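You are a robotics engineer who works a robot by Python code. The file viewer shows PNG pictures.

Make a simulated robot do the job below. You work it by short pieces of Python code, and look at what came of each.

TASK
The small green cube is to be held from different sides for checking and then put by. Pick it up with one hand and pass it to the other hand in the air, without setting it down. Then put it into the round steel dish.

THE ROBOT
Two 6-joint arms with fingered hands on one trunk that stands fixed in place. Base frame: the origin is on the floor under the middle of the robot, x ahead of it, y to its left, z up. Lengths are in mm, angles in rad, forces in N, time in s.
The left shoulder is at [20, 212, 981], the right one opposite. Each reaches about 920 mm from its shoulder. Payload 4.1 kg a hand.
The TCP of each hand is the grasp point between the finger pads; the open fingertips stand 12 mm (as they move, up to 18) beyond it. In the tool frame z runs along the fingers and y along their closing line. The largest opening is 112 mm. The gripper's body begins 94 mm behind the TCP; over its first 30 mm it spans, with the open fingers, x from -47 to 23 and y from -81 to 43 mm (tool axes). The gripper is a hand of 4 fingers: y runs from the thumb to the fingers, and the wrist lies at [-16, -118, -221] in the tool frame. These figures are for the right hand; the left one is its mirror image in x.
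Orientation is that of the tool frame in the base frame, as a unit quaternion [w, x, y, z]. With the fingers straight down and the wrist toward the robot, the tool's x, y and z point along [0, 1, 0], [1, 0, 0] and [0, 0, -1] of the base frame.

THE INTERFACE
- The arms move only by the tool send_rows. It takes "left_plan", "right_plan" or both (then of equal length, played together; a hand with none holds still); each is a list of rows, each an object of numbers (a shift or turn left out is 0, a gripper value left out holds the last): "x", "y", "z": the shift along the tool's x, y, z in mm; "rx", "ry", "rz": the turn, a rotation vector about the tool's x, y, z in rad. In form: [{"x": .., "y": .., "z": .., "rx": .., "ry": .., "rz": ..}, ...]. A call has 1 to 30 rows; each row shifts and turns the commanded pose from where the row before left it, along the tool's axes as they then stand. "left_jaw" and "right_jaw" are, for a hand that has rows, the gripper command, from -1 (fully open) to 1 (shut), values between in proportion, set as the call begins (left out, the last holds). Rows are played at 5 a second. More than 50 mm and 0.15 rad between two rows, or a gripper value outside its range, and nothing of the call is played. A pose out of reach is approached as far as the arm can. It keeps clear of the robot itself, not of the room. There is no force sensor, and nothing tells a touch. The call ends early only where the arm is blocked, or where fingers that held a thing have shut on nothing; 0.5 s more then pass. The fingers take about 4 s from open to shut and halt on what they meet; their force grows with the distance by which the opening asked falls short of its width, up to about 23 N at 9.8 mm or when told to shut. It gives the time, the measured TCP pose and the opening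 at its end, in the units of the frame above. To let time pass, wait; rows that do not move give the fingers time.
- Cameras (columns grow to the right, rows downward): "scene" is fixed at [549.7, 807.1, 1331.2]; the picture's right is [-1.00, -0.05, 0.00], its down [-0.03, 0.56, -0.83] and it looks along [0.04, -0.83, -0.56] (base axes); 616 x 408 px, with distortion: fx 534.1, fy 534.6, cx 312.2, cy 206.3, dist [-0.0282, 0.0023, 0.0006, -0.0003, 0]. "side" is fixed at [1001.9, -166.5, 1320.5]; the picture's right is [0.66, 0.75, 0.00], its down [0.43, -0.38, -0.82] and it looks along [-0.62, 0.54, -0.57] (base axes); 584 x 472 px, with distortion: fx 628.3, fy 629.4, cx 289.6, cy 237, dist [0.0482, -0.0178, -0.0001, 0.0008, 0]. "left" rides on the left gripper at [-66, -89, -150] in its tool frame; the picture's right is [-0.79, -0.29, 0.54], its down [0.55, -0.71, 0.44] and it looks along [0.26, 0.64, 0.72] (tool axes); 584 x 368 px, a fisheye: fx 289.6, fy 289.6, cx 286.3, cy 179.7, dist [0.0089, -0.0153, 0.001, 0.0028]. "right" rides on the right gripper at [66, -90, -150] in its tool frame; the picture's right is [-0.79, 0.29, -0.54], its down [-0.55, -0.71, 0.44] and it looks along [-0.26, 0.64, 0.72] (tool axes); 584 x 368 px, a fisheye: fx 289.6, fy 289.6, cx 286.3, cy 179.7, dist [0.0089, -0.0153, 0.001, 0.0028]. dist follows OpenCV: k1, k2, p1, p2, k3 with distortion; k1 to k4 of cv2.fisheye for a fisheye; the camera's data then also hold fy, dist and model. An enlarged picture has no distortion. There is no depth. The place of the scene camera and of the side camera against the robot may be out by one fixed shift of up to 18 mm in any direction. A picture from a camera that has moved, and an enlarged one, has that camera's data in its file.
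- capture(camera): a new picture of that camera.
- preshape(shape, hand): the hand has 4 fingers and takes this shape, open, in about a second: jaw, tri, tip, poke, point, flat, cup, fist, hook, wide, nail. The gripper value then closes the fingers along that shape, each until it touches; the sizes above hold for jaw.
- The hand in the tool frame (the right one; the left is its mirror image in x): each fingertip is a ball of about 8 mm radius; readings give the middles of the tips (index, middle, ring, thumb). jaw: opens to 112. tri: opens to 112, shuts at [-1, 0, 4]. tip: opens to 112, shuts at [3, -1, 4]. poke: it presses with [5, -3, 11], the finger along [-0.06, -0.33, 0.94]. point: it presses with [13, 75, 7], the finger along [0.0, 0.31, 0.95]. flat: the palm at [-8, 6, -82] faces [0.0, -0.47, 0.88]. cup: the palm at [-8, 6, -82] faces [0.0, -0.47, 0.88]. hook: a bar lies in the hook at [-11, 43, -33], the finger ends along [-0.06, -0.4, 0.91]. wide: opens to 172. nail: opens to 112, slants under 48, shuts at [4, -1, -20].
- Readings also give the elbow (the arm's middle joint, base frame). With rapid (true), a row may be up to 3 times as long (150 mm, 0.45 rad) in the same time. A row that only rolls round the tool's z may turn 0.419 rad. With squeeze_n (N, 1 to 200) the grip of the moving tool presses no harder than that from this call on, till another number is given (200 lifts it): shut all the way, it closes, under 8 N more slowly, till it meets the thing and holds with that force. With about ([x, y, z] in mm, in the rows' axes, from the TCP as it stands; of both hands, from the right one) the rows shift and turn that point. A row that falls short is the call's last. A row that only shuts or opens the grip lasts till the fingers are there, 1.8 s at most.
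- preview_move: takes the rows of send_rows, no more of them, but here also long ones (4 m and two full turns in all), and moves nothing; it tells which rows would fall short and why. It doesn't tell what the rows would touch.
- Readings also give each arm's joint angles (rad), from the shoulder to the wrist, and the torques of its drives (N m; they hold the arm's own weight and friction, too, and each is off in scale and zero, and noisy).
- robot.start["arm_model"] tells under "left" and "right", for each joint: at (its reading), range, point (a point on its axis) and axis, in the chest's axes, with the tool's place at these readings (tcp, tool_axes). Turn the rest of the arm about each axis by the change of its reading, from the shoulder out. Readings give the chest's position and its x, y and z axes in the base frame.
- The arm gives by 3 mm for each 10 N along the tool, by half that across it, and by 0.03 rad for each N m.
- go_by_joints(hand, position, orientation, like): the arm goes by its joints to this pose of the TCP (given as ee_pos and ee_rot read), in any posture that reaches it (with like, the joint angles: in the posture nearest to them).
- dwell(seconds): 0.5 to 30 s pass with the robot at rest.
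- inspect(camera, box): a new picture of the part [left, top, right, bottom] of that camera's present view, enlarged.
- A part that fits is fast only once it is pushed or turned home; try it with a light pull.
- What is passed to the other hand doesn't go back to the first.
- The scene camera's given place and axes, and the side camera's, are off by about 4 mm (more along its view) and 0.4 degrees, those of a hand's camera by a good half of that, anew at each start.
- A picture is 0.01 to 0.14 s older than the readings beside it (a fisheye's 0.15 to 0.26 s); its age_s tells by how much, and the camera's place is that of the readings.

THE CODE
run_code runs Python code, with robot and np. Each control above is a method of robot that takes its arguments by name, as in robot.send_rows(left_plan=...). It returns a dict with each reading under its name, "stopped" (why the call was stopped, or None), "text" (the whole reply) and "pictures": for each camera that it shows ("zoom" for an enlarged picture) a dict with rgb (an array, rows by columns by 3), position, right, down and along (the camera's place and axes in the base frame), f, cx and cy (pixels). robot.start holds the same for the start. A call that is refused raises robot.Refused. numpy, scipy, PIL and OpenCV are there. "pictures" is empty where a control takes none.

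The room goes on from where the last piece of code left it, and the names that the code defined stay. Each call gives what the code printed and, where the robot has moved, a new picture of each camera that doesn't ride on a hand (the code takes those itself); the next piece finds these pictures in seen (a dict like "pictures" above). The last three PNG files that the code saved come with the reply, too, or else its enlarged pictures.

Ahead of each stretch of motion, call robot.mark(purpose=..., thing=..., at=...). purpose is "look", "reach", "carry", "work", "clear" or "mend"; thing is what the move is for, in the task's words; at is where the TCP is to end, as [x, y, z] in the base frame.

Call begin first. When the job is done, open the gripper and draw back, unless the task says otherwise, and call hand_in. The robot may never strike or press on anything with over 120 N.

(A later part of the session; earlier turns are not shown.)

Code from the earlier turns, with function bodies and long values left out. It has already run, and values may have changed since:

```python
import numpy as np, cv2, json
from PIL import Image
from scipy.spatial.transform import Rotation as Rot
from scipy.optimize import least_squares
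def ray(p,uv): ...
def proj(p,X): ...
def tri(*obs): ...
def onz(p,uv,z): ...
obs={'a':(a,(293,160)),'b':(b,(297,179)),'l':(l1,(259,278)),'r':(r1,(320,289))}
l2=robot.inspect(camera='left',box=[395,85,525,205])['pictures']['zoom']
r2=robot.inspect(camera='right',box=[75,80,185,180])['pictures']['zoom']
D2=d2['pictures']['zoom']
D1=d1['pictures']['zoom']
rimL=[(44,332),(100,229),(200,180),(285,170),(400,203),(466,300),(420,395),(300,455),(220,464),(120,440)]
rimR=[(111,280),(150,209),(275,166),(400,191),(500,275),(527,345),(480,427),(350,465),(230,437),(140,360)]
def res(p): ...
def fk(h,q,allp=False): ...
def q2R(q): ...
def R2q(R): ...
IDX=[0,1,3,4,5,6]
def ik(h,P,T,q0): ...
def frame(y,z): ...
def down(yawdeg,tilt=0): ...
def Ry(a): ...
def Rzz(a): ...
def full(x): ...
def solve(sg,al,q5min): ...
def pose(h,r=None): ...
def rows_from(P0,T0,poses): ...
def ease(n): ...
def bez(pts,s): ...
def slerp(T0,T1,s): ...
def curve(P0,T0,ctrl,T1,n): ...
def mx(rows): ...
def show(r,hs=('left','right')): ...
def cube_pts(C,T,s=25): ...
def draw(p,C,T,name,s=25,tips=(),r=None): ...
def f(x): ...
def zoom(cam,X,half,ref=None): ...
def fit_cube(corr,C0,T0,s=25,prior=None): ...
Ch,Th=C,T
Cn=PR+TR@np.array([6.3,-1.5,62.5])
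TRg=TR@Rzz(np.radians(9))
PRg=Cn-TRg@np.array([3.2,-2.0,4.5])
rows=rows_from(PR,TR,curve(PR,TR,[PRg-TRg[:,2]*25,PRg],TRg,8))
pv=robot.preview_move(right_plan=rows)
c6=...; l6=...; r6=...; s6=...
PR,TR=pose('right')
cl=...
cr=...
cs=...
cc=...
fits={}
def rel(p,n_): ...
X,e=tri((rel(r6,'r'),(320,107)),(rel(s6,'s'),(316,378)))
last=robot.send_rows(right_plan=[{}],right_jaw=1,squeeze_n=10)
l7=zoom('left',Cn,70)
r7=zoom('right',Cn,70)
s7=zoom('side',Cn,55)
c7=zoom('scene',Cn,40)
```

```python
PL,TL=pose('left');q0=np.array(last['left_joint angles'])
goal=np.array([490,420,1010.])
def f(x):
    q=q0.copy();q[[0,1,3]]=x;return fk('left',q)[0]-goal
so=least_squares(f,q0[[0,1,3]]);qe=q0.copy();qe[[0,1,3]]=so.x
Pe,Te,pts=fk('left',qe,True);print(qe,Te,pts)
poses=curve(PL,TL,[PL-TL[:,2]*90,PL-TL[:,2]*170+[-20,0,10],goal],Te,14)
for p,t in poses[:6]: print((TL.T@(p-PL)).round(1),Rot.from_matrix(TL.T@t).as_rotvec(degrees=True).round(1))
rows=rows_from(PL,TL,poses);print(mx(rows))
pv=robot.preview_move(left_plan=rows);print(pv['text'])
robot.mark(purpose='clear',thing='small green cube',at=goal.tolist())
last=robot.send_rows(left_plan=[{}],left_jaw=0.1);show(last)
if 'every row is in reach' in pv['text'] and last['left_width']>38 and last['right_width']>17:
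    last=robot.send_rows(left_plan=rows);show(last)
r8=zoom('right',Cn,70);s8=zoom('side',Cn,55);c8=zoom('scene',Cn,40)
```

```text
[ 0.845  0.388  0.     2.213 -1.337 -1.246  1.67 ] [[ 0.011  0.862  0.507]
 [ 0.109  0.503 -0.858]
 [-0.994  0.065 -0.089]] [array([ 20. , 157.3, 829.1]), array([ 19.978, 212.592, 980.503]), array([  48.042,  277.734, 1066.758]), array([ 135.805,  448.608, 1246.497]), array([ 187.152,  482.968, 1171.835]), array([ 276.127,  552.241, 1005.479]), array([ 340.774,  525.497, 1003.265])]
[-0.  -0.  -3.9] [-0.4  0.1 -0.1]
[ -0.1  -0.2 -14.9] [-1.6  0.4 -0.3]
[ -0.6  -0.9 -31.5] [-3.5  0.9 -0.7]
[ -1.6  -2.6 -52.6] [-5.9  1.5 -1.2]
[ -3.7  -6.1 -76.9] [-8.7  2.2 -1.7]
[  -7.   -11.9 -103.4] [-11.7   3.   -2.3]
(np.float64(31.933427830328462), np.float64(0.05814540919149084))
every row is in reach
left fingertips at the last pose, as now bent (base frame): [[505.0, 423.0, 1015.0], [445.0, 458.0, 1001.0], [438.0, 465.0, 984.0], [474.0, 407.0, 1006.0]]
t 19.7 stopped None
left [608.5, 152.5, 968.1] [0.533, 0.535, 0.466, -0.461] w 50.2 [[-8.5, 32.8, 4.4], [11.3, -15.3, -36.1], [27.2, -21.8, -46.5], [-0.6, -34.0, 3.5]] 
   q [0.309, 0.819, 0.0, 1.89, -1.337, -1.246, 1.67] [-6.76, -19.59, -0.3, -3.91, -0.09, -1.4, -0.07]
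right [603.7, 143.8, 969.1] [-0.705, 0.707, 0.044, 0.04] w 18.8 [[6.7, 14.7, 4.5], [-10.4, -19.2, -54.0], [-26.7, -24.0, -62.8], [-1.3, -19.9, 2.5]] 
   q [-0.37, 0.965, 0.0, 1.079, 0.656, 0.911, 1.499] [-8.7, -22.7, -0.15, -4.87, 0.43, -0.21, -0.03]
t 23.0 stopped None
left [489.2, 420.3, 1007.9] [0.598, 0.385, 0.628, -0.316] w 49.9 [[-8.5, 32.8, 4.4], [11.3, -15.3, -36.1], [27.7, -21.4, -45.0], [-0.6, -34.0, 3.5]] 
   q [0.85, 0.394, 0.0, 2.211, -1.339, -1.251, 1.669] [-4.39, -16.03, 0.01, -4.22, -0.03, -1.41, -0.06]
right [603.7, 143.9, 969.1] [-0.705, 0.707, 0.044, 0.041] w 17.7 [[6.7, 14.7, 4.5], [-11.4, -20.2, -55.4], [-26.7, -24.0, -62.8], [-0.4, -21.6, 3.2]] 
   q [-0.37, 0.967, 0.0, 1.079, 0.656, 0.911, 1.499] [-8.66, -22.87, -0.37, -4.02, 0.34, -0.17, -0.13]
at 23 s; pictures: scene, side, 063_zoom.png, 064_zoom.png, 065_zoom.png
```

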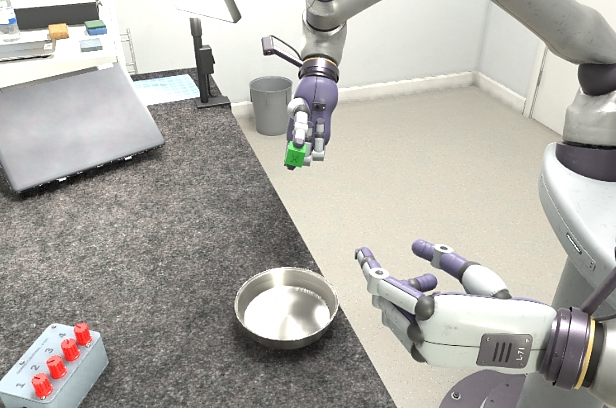

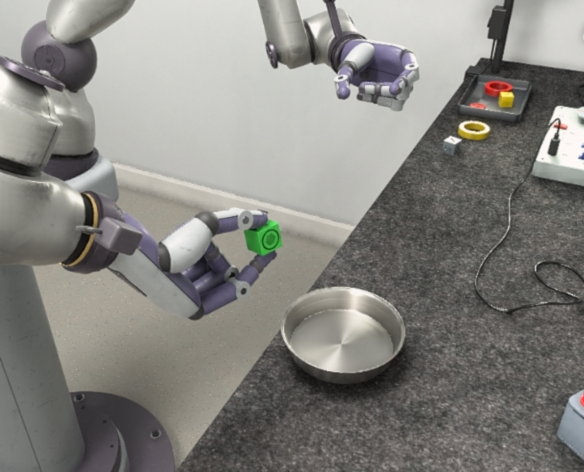

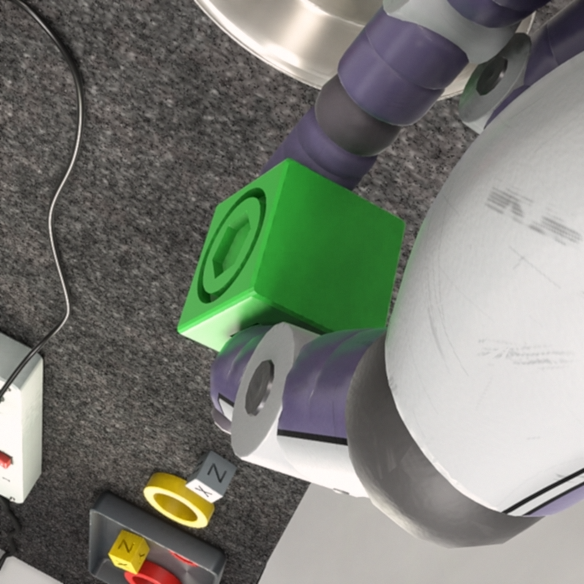

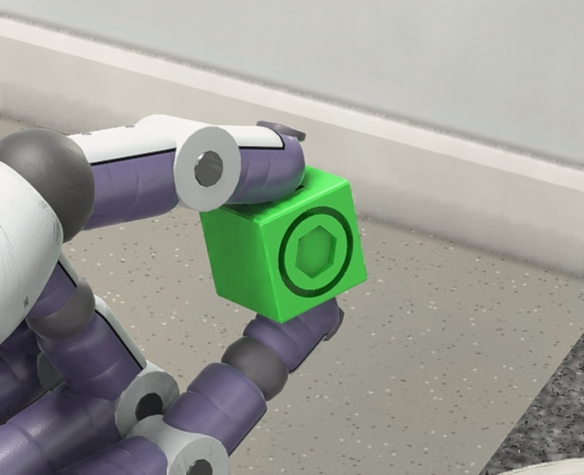

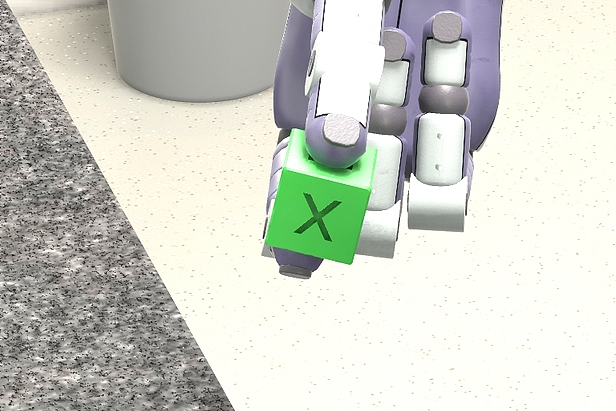

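```python
PR,TR=pose('right')
cr=[(r8,(1,1,-1),(288,157)),(r8,(-1,1,-1),(405,220)),(r8,(1,-1,-1),(254,292)),(r8,(1,-1,1),(176,331)),(r8,(1,1,1),(216,206))]
cs=[(s8,(1,-1,-1),(260,223)),(s8,(1,-1,1),(349,180)),(s8,(1,1,1),(368,278)),(s8,(-1,1,-1),(217,293)),(s8,(1,1,-1),(280,323))]
cc=[(c8,(1,-1,-1),(291,128)),(c8,(-1,-1,-1),(378,147)),(c8,(-1,-1,1),(371,190)),(c8,(1,-1,1),(282,169)),(c8,(1,1,1),(265,244)),(c8,(-1,1,1),(353,264))]
for n_,c_ in (('r',cr),('s',cs),('c',cc)):
    C,T,e=fit_cube(c_,Ch,Th,24.6);print(n_,C,TR.T@(C-PR),Rot.from_matrix(TR.T@frame(T[:,1],T[:,2])).as_rotvec(degrees=True),abs(e).max().round(2))
# shift each start view so that it sees the cube's top where it was found
top=np.array([730.3,337.2,775.])
def shifted(p,k):
    o,d=ray(*obs[k]);v=top-o;off=v-d*(v@d);q=dict(p);q['position']=p['position']+off;return q
A_,B_,L_,R_=shifted(D1,'a'),shifted(D2,'b'),shifted(l2,'l'),shifted(r2,'r')
print('centre',tri((B_,(279,273)),(L_,(230,343)),(R_,(333,346))))
def circ(views,x0):
    so=least_squares(lambda p:[np.linalg.norm(onz(cam,u,p[2])[:2]-p[:2])-p[3] for cam,pts in views for u in pts],x0);return so.x,abs(so.fun).max()
print('rim',circ([(L_,rimL),(R_,rimR),(A_,[(104,200),(305,46),(509,180),(305,333)]),(B_,[(43,205),(270,51),(525,230),(300,384)])],[612,260,790,74]))
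print('floor',circ([(A_,[(141,255),(305,121),(476,235),(200,153),(420,152)]),(B_,[(80,265),(260,140),(480,285),(150,166),(420,190)]),(L_,[(79,355),(265,230),(415,335),(150,260)]),(R_,[(151,325),(290,229),(487,365),(200,250)])],[612,260,760,64]))
for z in (750,753,756): print(z,np.linalg.norm(onz(B_,(295,428),z)[:2]-[614,260]),np.linalg.norm(onz(A_,(310,369),z)[:2]-[614,260]))
```

```text
r [608.469 150.062 970.881] [ 4.975 -1.212  6.137] [ 1.749  2.59  -6.44 ] 0.16
s [610.911 141.32  975.19 ] [ 7.878 -5.174 -2.628] [ 1.615  2.241 -5.782] 0.11
c [606.209 133.335 967.882] [  2.298   1.537 -10.572] [-0.666  1.232 -5.643] 0.29
centre (array([613.738, 259.642, 762.654]), [np.float64(0.7525559177852886), np.float64(0.3673235643650104), np.float64(0.7998257146513349)])
rim (array([614.271, 260.103, 791.393,  74.558]), np.float64(2.605270201912802))
floor (array([614.183, 260.597, 761.587,  63.435]), np.float64(3.5971049582348087))
750 54.39017725725861 54.438054692419406
753 57.087428450497264 57.05912264279153
756 59.78704771046069 59.680655305091705
at 23 s; pictures: none, as the robot has not moved
```

```python
KR=Rot.from_rotvec([1.2,2.2,-6],degrees=True).as_matrix();cR=np.array([3.7,-2.5,4.])
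Cd=np.array([614,260,762.2+12.5])
TRd=down(40)@KR.T;PRd=Cd-TRd@cR
n=25;poses=[]
for i,s in enumerate(ease(n)):
    u=min(1,(i+1)/(n-4));sr=u*u*(3-2*u)
    poses.append((bez([PR,PR+[10,70,-10],PRd+[0,0,150],PRd+[0,0,70],PRd],s),slerp(TR,TRd,sr)))
q=np.array(last['right_joint angles'])
for p,t in poses[::2]:
    q,e=ik('right',p,t,q);print(p.round(),t[:,2].round(2),q[IDX].round(2),round(e,1))
rows=rows_from(PR,TR,poses);print(mx(rows))
pv=robot.preview_move(right_plan=rows);print(pv['text'])
```

```text
[604. 145. 969.] [-0.01  1.   -0.01] [-0.37  0.97  1.07  0.65  0.91  1.49] 0.0
[605. 155. 967.] [-0.09  0.99 -0.06] [-0.4   1.    1.    0.58  0.95  1.46] 0.0
[607. 171. 964.] [-0.21  0.96 -0.17] [-0.44  1.07  0.85  0.46  1.02  1.4 ] 0.0
[610. 191. 956.] [-0.33  0.89 -0.32] [-0.49  1.18  0.63  0.31  1.13  1.3 ] 0.0
[613. 212. 944.] [-0.41  0.75 -0.51] [-0.55  1.39  0.19  0.15  1.35  1.16] 1.6
[615. 230. 927.] [-0.43  0.57 -0.7 ] [-0.62  1.41  0.22  0.01  1.26  0.93] 10.2
[616. 243. 903.] [-0.36  0.38 -0.85] [-0.67  1.45  0.26 -0.13  1.16  0.72] 10.2
[617. 252. 876.] [-0.24  0.21 -0.95] [-0.71  1.49  0.29 -0.26  1.06  0.54] 3.0
[618. 256. 847.] [-0.1   0.08 -0.99] [-0.73  1.39  0.68 -0.44  0.74  0.52] 0.0
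[618. 258. 820.] [-0.    0.01 -1.  ] [-0.73  1.36  0.9  -0.66  0.55  0.6 ] 0.0
[618. 258. 798.] [ 0.04 -0.02 -1.  ] [-0.72  1.37  0.99 -0.82  0.46  0.7 ] 0.0
[618. 258. 784.] [ 0.04 -0.02 -1.  ] [-0.71  1.38  1.01 -0.87  0.43  0.75] 0.0
[618. 258. 779.] [ 0.04 -0.02 -1.  ] [-0.71  1.39  1.01 -0.89  0.42  0.77] 0.0
(np.float64(14.69824657471201), np.float64(0.1723824868152104))
right hand would fall short: row 10, 11, 12, 13, 14, 15 (row 10: the arm is stretched; short by 13.0 mm and 0.175 rad; another posture of the arm reaches the last pose)
right fingertips at the last pose, as now bent (base frame): [[628.0, 272.0, 774.0], [606.0, 239.0, 833.0], [612.0, 223.0, 842.0], [602.0, 246.0, 775.0]]
at 23 s; pictures: scene, side
```

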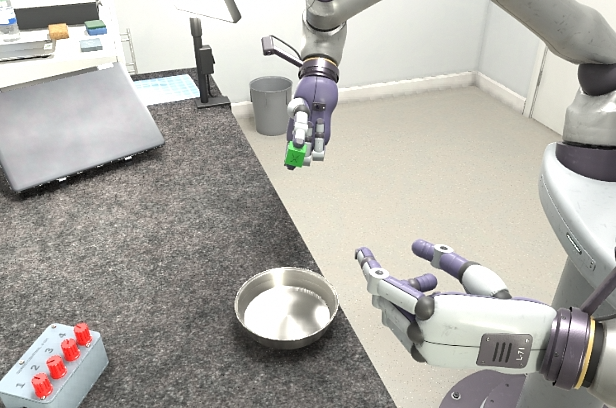

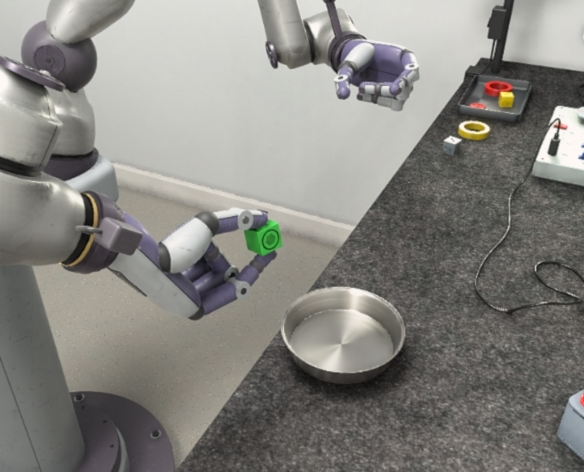

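```python
q0,_=ik('right',PR,TR,last['right_joint angles'])
qd,e=ik('right',PRd,TRd,q);qd1,_=ik('right',PRd+[0,0,10],TRd,qd);qup=qd+(qd1-qd)*10
n=27
qs=[bez([q0,(q0+qup)/2+[0,-.05,0,0,0,0,0],qup,qd],s) for s in ease(n)]
poses=[fk('right',q_) for q_ in qs]
for q_,(p,t) in zip(qs,poses): print(p.round(),t[:,2].round(2),q_[IDX].round(2),'r',np.linalg.norm(p[:2]-Cd[:2]).round(),'knuckle',(p+t@[-40,45,-20]).round())
rows=rows_from(PR,TR,poses);print(mx(rows))
pv=robot.preview_move(right_plan=rows);print(pv['text'])
```

```text
[603. 145. 968.] [-0.01  1.   -0.01] [-0.37  0.96  1.08  0.65  0.91  1.49] r 116.0 knuckle [570. 124. 919.]
[602. 147. 966.] [-0.03  1.   -0.03] [-0.38  0.97  1.08  0.63  0.9   1.47] r 114.0 knuckle [571. 124. 916.]
[601. 150. 962.] [-0.06  1.   -0.06] [-0.39  0.97  1.07  0.6   0.89  1.44] r 111.0 knuckle [573. 125. 911.]
[599. 154. 957.] [-0.1   0.99 -0.1 ] [-0.41  0.98  1.07  0.55  0.88  1.4 ] r 107.0 knuckle [575. 126. 906.]
[597. 159. 951.] [-0.15  0.98 -0.16] [-0.42  0.99  1.06  0.5   0.87  1.35] r 103.0 knuckle [579. 127. 900.]
[595. 164. 944.] [-0.2   0.95 -0.23] [-0.45  1.01  1.05  0.43  0.85  1.29] r 98.0 knuckle [584. 129. 893.]
[594. 170. 936.] [-0.25  0.92 -0.31] [-0.47  1.02  1.04  0.36  0.83  1.23] r 92.0 knuckle [590. 131. 886.]
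[593. 176. 927.] [-0.3   0.87 -0.4 ] [-0.5   1.04  1.03  0.29  0.81  1.16] r 86.0 knuckle [598. 134. 881.]
[592. 183. 918.] [-0.33  0.81 -0.49] [-0.52  1.06  1.02  0.2   0.79  1.09] r 80.0 knuckle [607. 138. 876.]
[592. 189. 909.] [-0.35  0.73 -0.58] [-0.55  1.08  1.    0.12  0.77  1.02] r 74.0 knuckle [616. 144. 872.]
[593. 196. 899.] [-0.36  0.65 -0.67] [-0.58  1.11  0.99  0.03  0.74  0.95] r 67.0 knuckle [625. 151. 869.]
[595. 203. 890.] [-0.35  0.56 -0.76] [-0.6   1.13  0.98 -0.06  0.72  0.88] r 60.0 knuckle [635. 159. 867.]
[598. 209. 881.] [-0.32  0.46 -0.83] [-0.63  1.16  0.97 -0.15  0.69  0.82] r 53.0 knuckle [644. 169. 865.]
[601. 216. 873.] [-0.28  0.37 -0.88] [-0.65  1.18  0.97 -0.24  0.67  0.77] r 46.0 knuckle [652. 179. 864.]
[604. 223. 865.] [-0.23  0.29 -0.93] [-0.67  1.21  0.96 -0.33  0.64  0.73] r 39.0 knuckle [658. 191. 862.]
[607. 229. 856.] [-0.18  0.21 -0.96] [-0.69  1.23  0.96 -0.41  0.61  0.69] r 32.0 knuckle [664. 202. 860.]
[610. 236. 848.] [-0.13  0.15 -0.98] [-0.7   1.26  0.96 -0.49  0.59  0.67] r 25.0 knuckle [668. 213. 857.]
[612. 241. 839.] [-0.09  0.1  -0.99] [-0.71  1.28  0.96 -0.56  0.56  0.66] r 19.0 knuckle [672. 222. 852.]
[614. 246. 830.] [-0.05  0.06 -1.  ] [-0.72  1.3   0.97 -0.63  0.54  0.66] r 14.0 knuckle [674. 231. 847.]
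[616. 250. 821.] [-0.02  0.03 -1.  ] [-0.72  1.32  0.97 -0.69  0.51  0.66] r 10.0 knuckle [675. 238. 840.]
[617. 254. 812.] [ 0.01  0.01 -1.  ] [-0.72  1.34  0.98 -0.74  0.49  0.68] r 7.0 knuckle [676. 243. 833.]
[618. 256. 804.] [ 0.02 -0.   -1.  ] [-0.72  1.35  0.99 -0.79  0.47  0.7 ] r 6.0 knuckle [677. 247. 825.]
[618. 257. 796.] [ 0.03 -0.01 -1.  ] [-0.72  1.37  1.   -0.82  0.45  0.72] r 5.0 knuckle [677. 249. 818.]
[618. 258. 789.] [ 0.04 -0.02 -1.  ] [-0.71  1.38  1.   -0.85  0.44  0.74] r 5.0 knuckle [677. 250. 811.]
[618. 258. 784.] [ 0.04 -0.02 -1.  ] [-0.71  1.38  1.01 -0.88  0.43  0.75] r 4.0 knuckle [677. 251. 806.]
[618. 258. 780.] [ 0.04 -0.02 -1.  ] [-0.71  1.39  1.01 -0.89  0.42  0.77] r 4.0 knuckle [677. 251. 803.]
[618. 258. 779.] [ 0.04 -0.02 -1.  ] [-0.71  1.39  1.01 -0.89  0.42  0.77] r 4.0 knuckle [677. 251. 801.]
(np.float64(11.470811210232865), np.float64(0.16928860519449415))
every row is in reach
right fingertips at the last pose, as now bent (base frame): [[628.0, 273.0, 774.0], [606.0, 239.0, 834.0], [612.0, 224.0, 842.0], [602.0, 247.0, 775.0]]
at 23 s; pictures: scene, side
```

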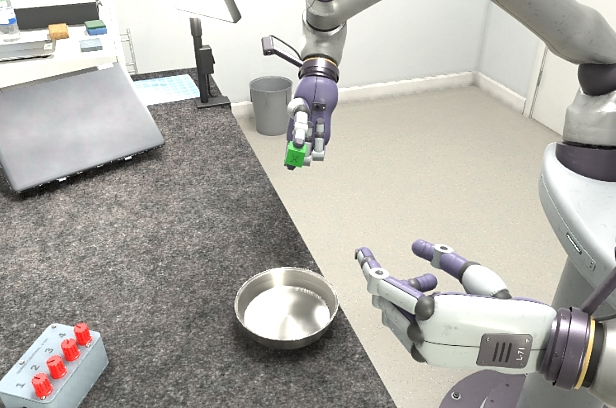

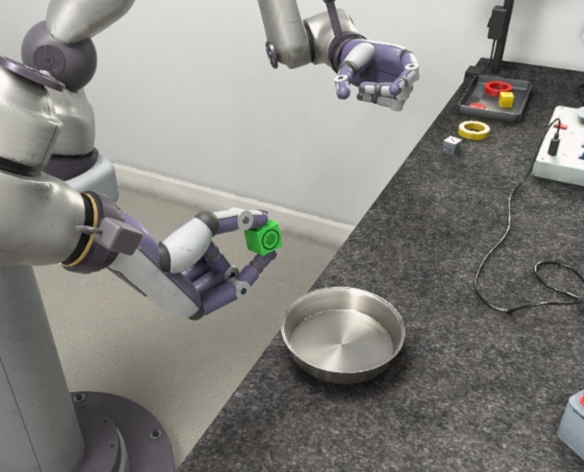

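```python
n=30
v=np.minimum(1,np.minimum((np.arange(n)+.7)/5,(n-np.arange(n)-.5)/7));ss=np.cumsum(v)/v.sum()
poses=[fk('right',bez([q0,(q0+qup)/2+[0,-.05,0,0,0,0,0],qup,qd],s)) for s in ss]
rows=rows_from(PR,TR,poses);print(mx(rows))
pv=robot.preview_move(right_plan=rows);print(pv['text'])
if 'every row is in reach' in pv['text'] and mx(rows)[1]<.149:
    robot.mark(purpose='carry',thing='small green cube into the round steel dish',at=PRd.round().tolist())
    last=robot.send_rows(right_plan=rows);show(last,['right']);print(PRd,R2q(TRd))
    r9=zoom('right',Cd,80);s9=zoom('side',Cd+[0,0,10],65);c9=zoom('scene',Cd+[0,0,10],50)
```

```text
(np.float64(10.440316019703133), np.float64(0.1436321903296135))
every row is in reach
right fingertips at the last pose, as now bent (base frame): [[628.0, 273.0, 774.0], [606.0, 239.0, 833.0], [612.0, 224.0, 842.0], [602.0, 247.0, 775.0]]
t 29.2 stopped None
right [619.0, 258.9, 780.7] [0.023, 0.471, 0.882, 0.006] w 18.2 [[6.7, 14.7, 4.5], [-11.4, -20.2, -55.4], [-26.7, -24.0, -62.8], [-0.4, -21.6, 3.2]] 
   q [-0.705, 1.389, 0.0, 1.014, -0.909, 0.414, 0.787] [-7.86, -23.83, -0.43, -4.29, -0.44, -0.57, -0.02]
[617.978 258.404 778.891] [np.float64(0.021813798067895608), np.float64(0.46936677316803055), np.float64(0.8827327432278235), np.float64(0.00137640588683885)]
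at 29 s; pictures: scene, side, 074_zoom.png, 075_zoom.png, 076_zoom.png
```

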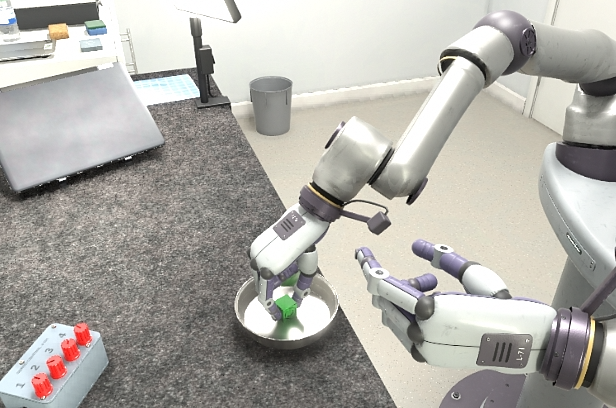

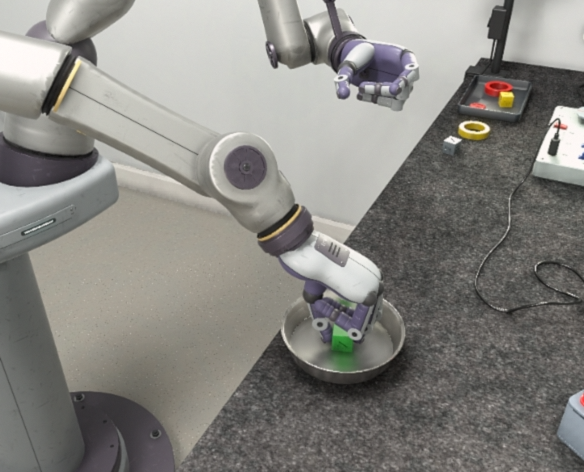

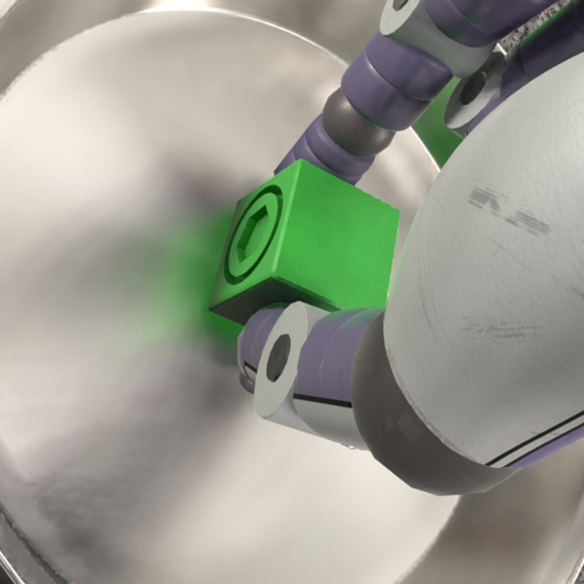

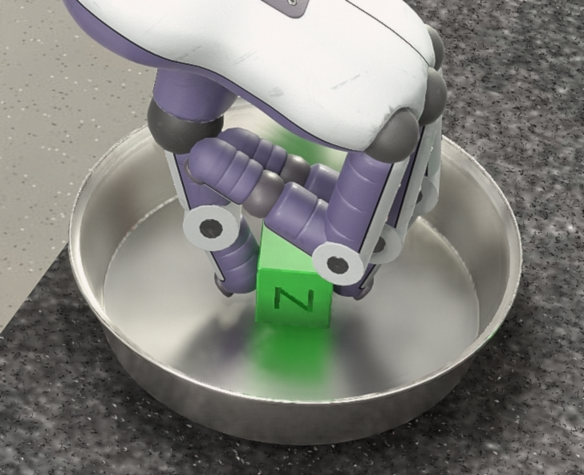

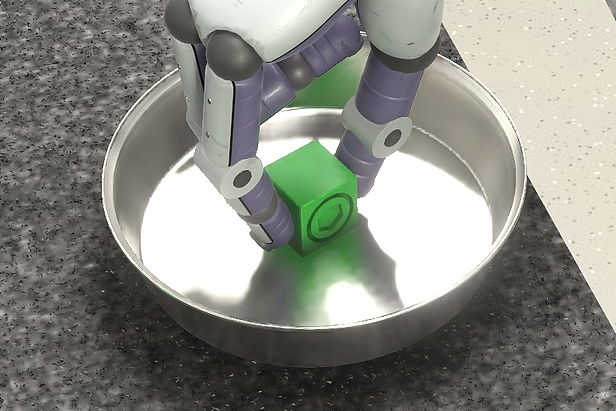

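```python
PR,TR=pose('right')
S9,C9=shifted(s9,'b'),shifted(c9,'a')
cs=[(S9,(-1,-1,-1),(257,268)),(S9,(-1,-1,1),(256,322)),(S9,(-1,1,1),(330,327))]
cc=[(C9,(1,1,-1),(299,204)),(C9,(1,-1,-1),(357,176)),(C9,(-1,-1,-1),(317,140)),(C9,(1,1,1),(303,256)),(C9,(1,-1,1),(358,226))]
C,T,e=fit_cube(cs+cc,Cd,TR@KR,24.7);print(C,T,e.round(1));print(sorted(round(p[2],1) for p in cube_pts(C,T,24.7).values()))
```

```text
[617.318 259.964 776.221] [[-0.593  0.805 -0.024]
 [ 0.805  0.593  0.018]
 [ 0.029 -0.009 -1.   ]] [ 1.9  0.4  1.1 -0.3  0.7  2.  -0.2 -0.1  0.9 -0.4  1.9 -1.6 -0.3 -0.   1.5  0.3]
[np.float64(763.4), np.float64(763.6), np.float64(764.1), np.float64(764.3), np.float64(788.1), np.float64(788.3), np.float64(788.8), np.float64(789.0)]
at 29 s; pictures: none, as the robot has not moved
```

```python
last=robot.send_rows(right_plan=rows_from(PR,TR,[(PR+[0,0,-1.8],TR)]));show(last,['right'])
goal=np.array([575,130,950.])
robot.mark(purpose='clear',thing='small green cube in the round steel dish',at=goal.tolist())
last=robot.send_rows(right_plan=[{}],right_jaw=0.14);show(last,['right'])
PR,TR=pose('right')
poses=curve(PR,TR,[PR+[0,0,90],PR+[0,0,160],goal],Rzz(np.radians(-8))@TR,14)
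rows=rows_from(PR,TR,poses);print(mx(rows),[(p-PR).round() for p,t in poses[:6]])
pv=robot.preview_move(right_plan=rows);print(pv['text'])
if 'every row is in reach' in pv['text'] and last['right_width']>38:
    last=robot.send_rows(right_plan=rows);show(last)
e1=robot.inspect(camera='scene',box=[222,255,352,360]);e2=robot.inspect(camera='side',box=[270,275,420,395])
```

```text
t 29.6 stopped None
right [619.2, 259.1, 780.5] [0.023, 0.471, 0.882, 0.007] w 18.2 [[6.8, 14.0, 4.1], [-11.4, -20.2, -55.4], [-26.7, -24.0, -62.8], [-0.4, -21.6, 3.2]] 
   q [-0.705, 1.391, 0.0, 1.014, -0.913, 0.412, 0.791] [-6.98, -22.83, -0.04, -3.42, -0.26, -0.51, -0.05]
t 31.3 stopped None
right [618.3, 257.1, 778.5] [0.021, 0.471, 0.882, 0.003] w 55.8 [[9.4, 30.8, 4.3], [-10.8, -15.8, -34.8], [-26.2, -20.5, -46.4], [0.2, -40.4, 2.4]] 
   q [-0.705, 1.391, 0.0, 1.016, -0.909, 0.415, 0.789] [-7.15, -23.39, 0.18, -3.95, -0.33, -0.33, -0.08]
(np.float64(23.94517377682971), np.float64(0.014858196547590257)) [array([-0., -0.,  4.]), array([-0., -0., 15.]), array([-0., -0., 31.]), array([-0., -1., 51.]), array([-1., -3., 73.]), array([-3., -8., 95.])]
every row is in reach
right fingertips at the last pose, as now bent (base frame): [[600.0, 153.0, 945.0], [565.0, 115.0, 983.0], [567.0, 99.0, 995.0], [540.0, 114.0, 944.0]]
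t 34.6 stopped None
left [489.2, 420.2, 1007.9] [0.598, 0.386, 0.628, -0.316] w 49.9 [[-8.5, 32.8, 4.4], [11.3, -15.3, -36.1], [27.7, -21.4, -45.0], [-0.6, -34.0, 3.5]] 
   q [0.85, 0.394, 0.0, 2.211, -1.34, -1.251, 1.669] [-3.74, -17.28, -0.19, -3.76, 0.04, -1.32, -0.13]
right [574.5, 133.4, 948.9] [0.021, 0.531, 0.847, 0.005] w 49.1 [[9.4, 30.8, 4.3], [-10.8, -15.8, -34.8], [-26.2, -20.5, -46.4], [0.3, -33.0, 3.7]] 
   q [-0.693, 0.824, 0.0, 1.578, -1.019, 0.476, 0.986] [-6.93, -19.78, -0.06, -5.4, -0.63, -0.57, 0.03]
at 35 s; pictures: scene, side, 082_zoom.png, 083_zoom.png
```

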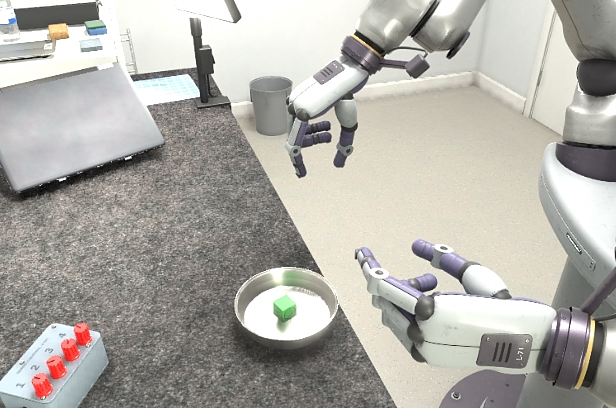

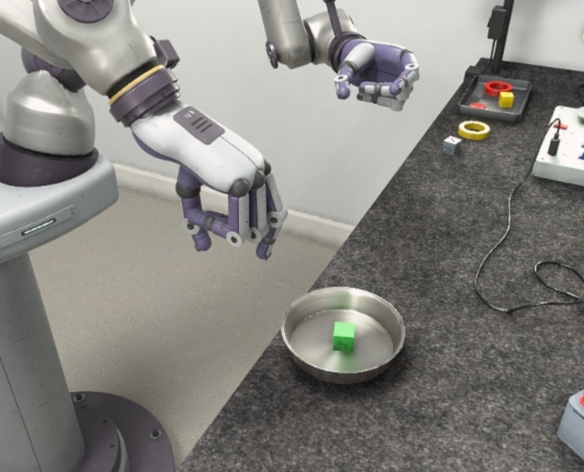

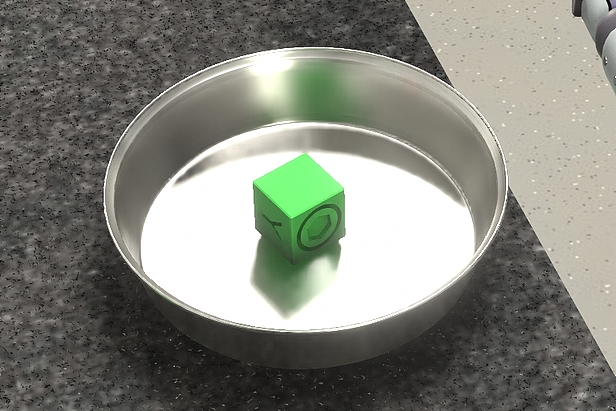

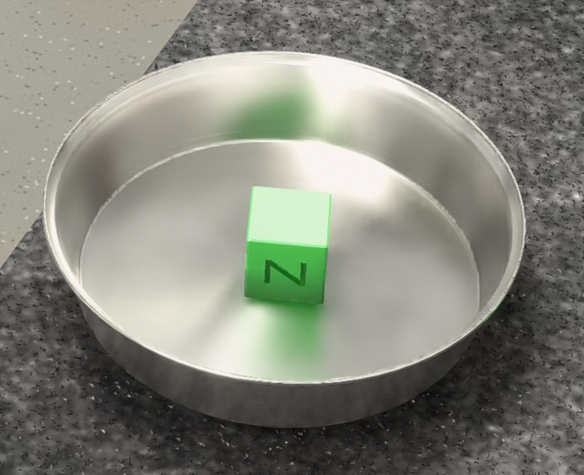

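Request:
hand_in()

```text
Handed in.
```

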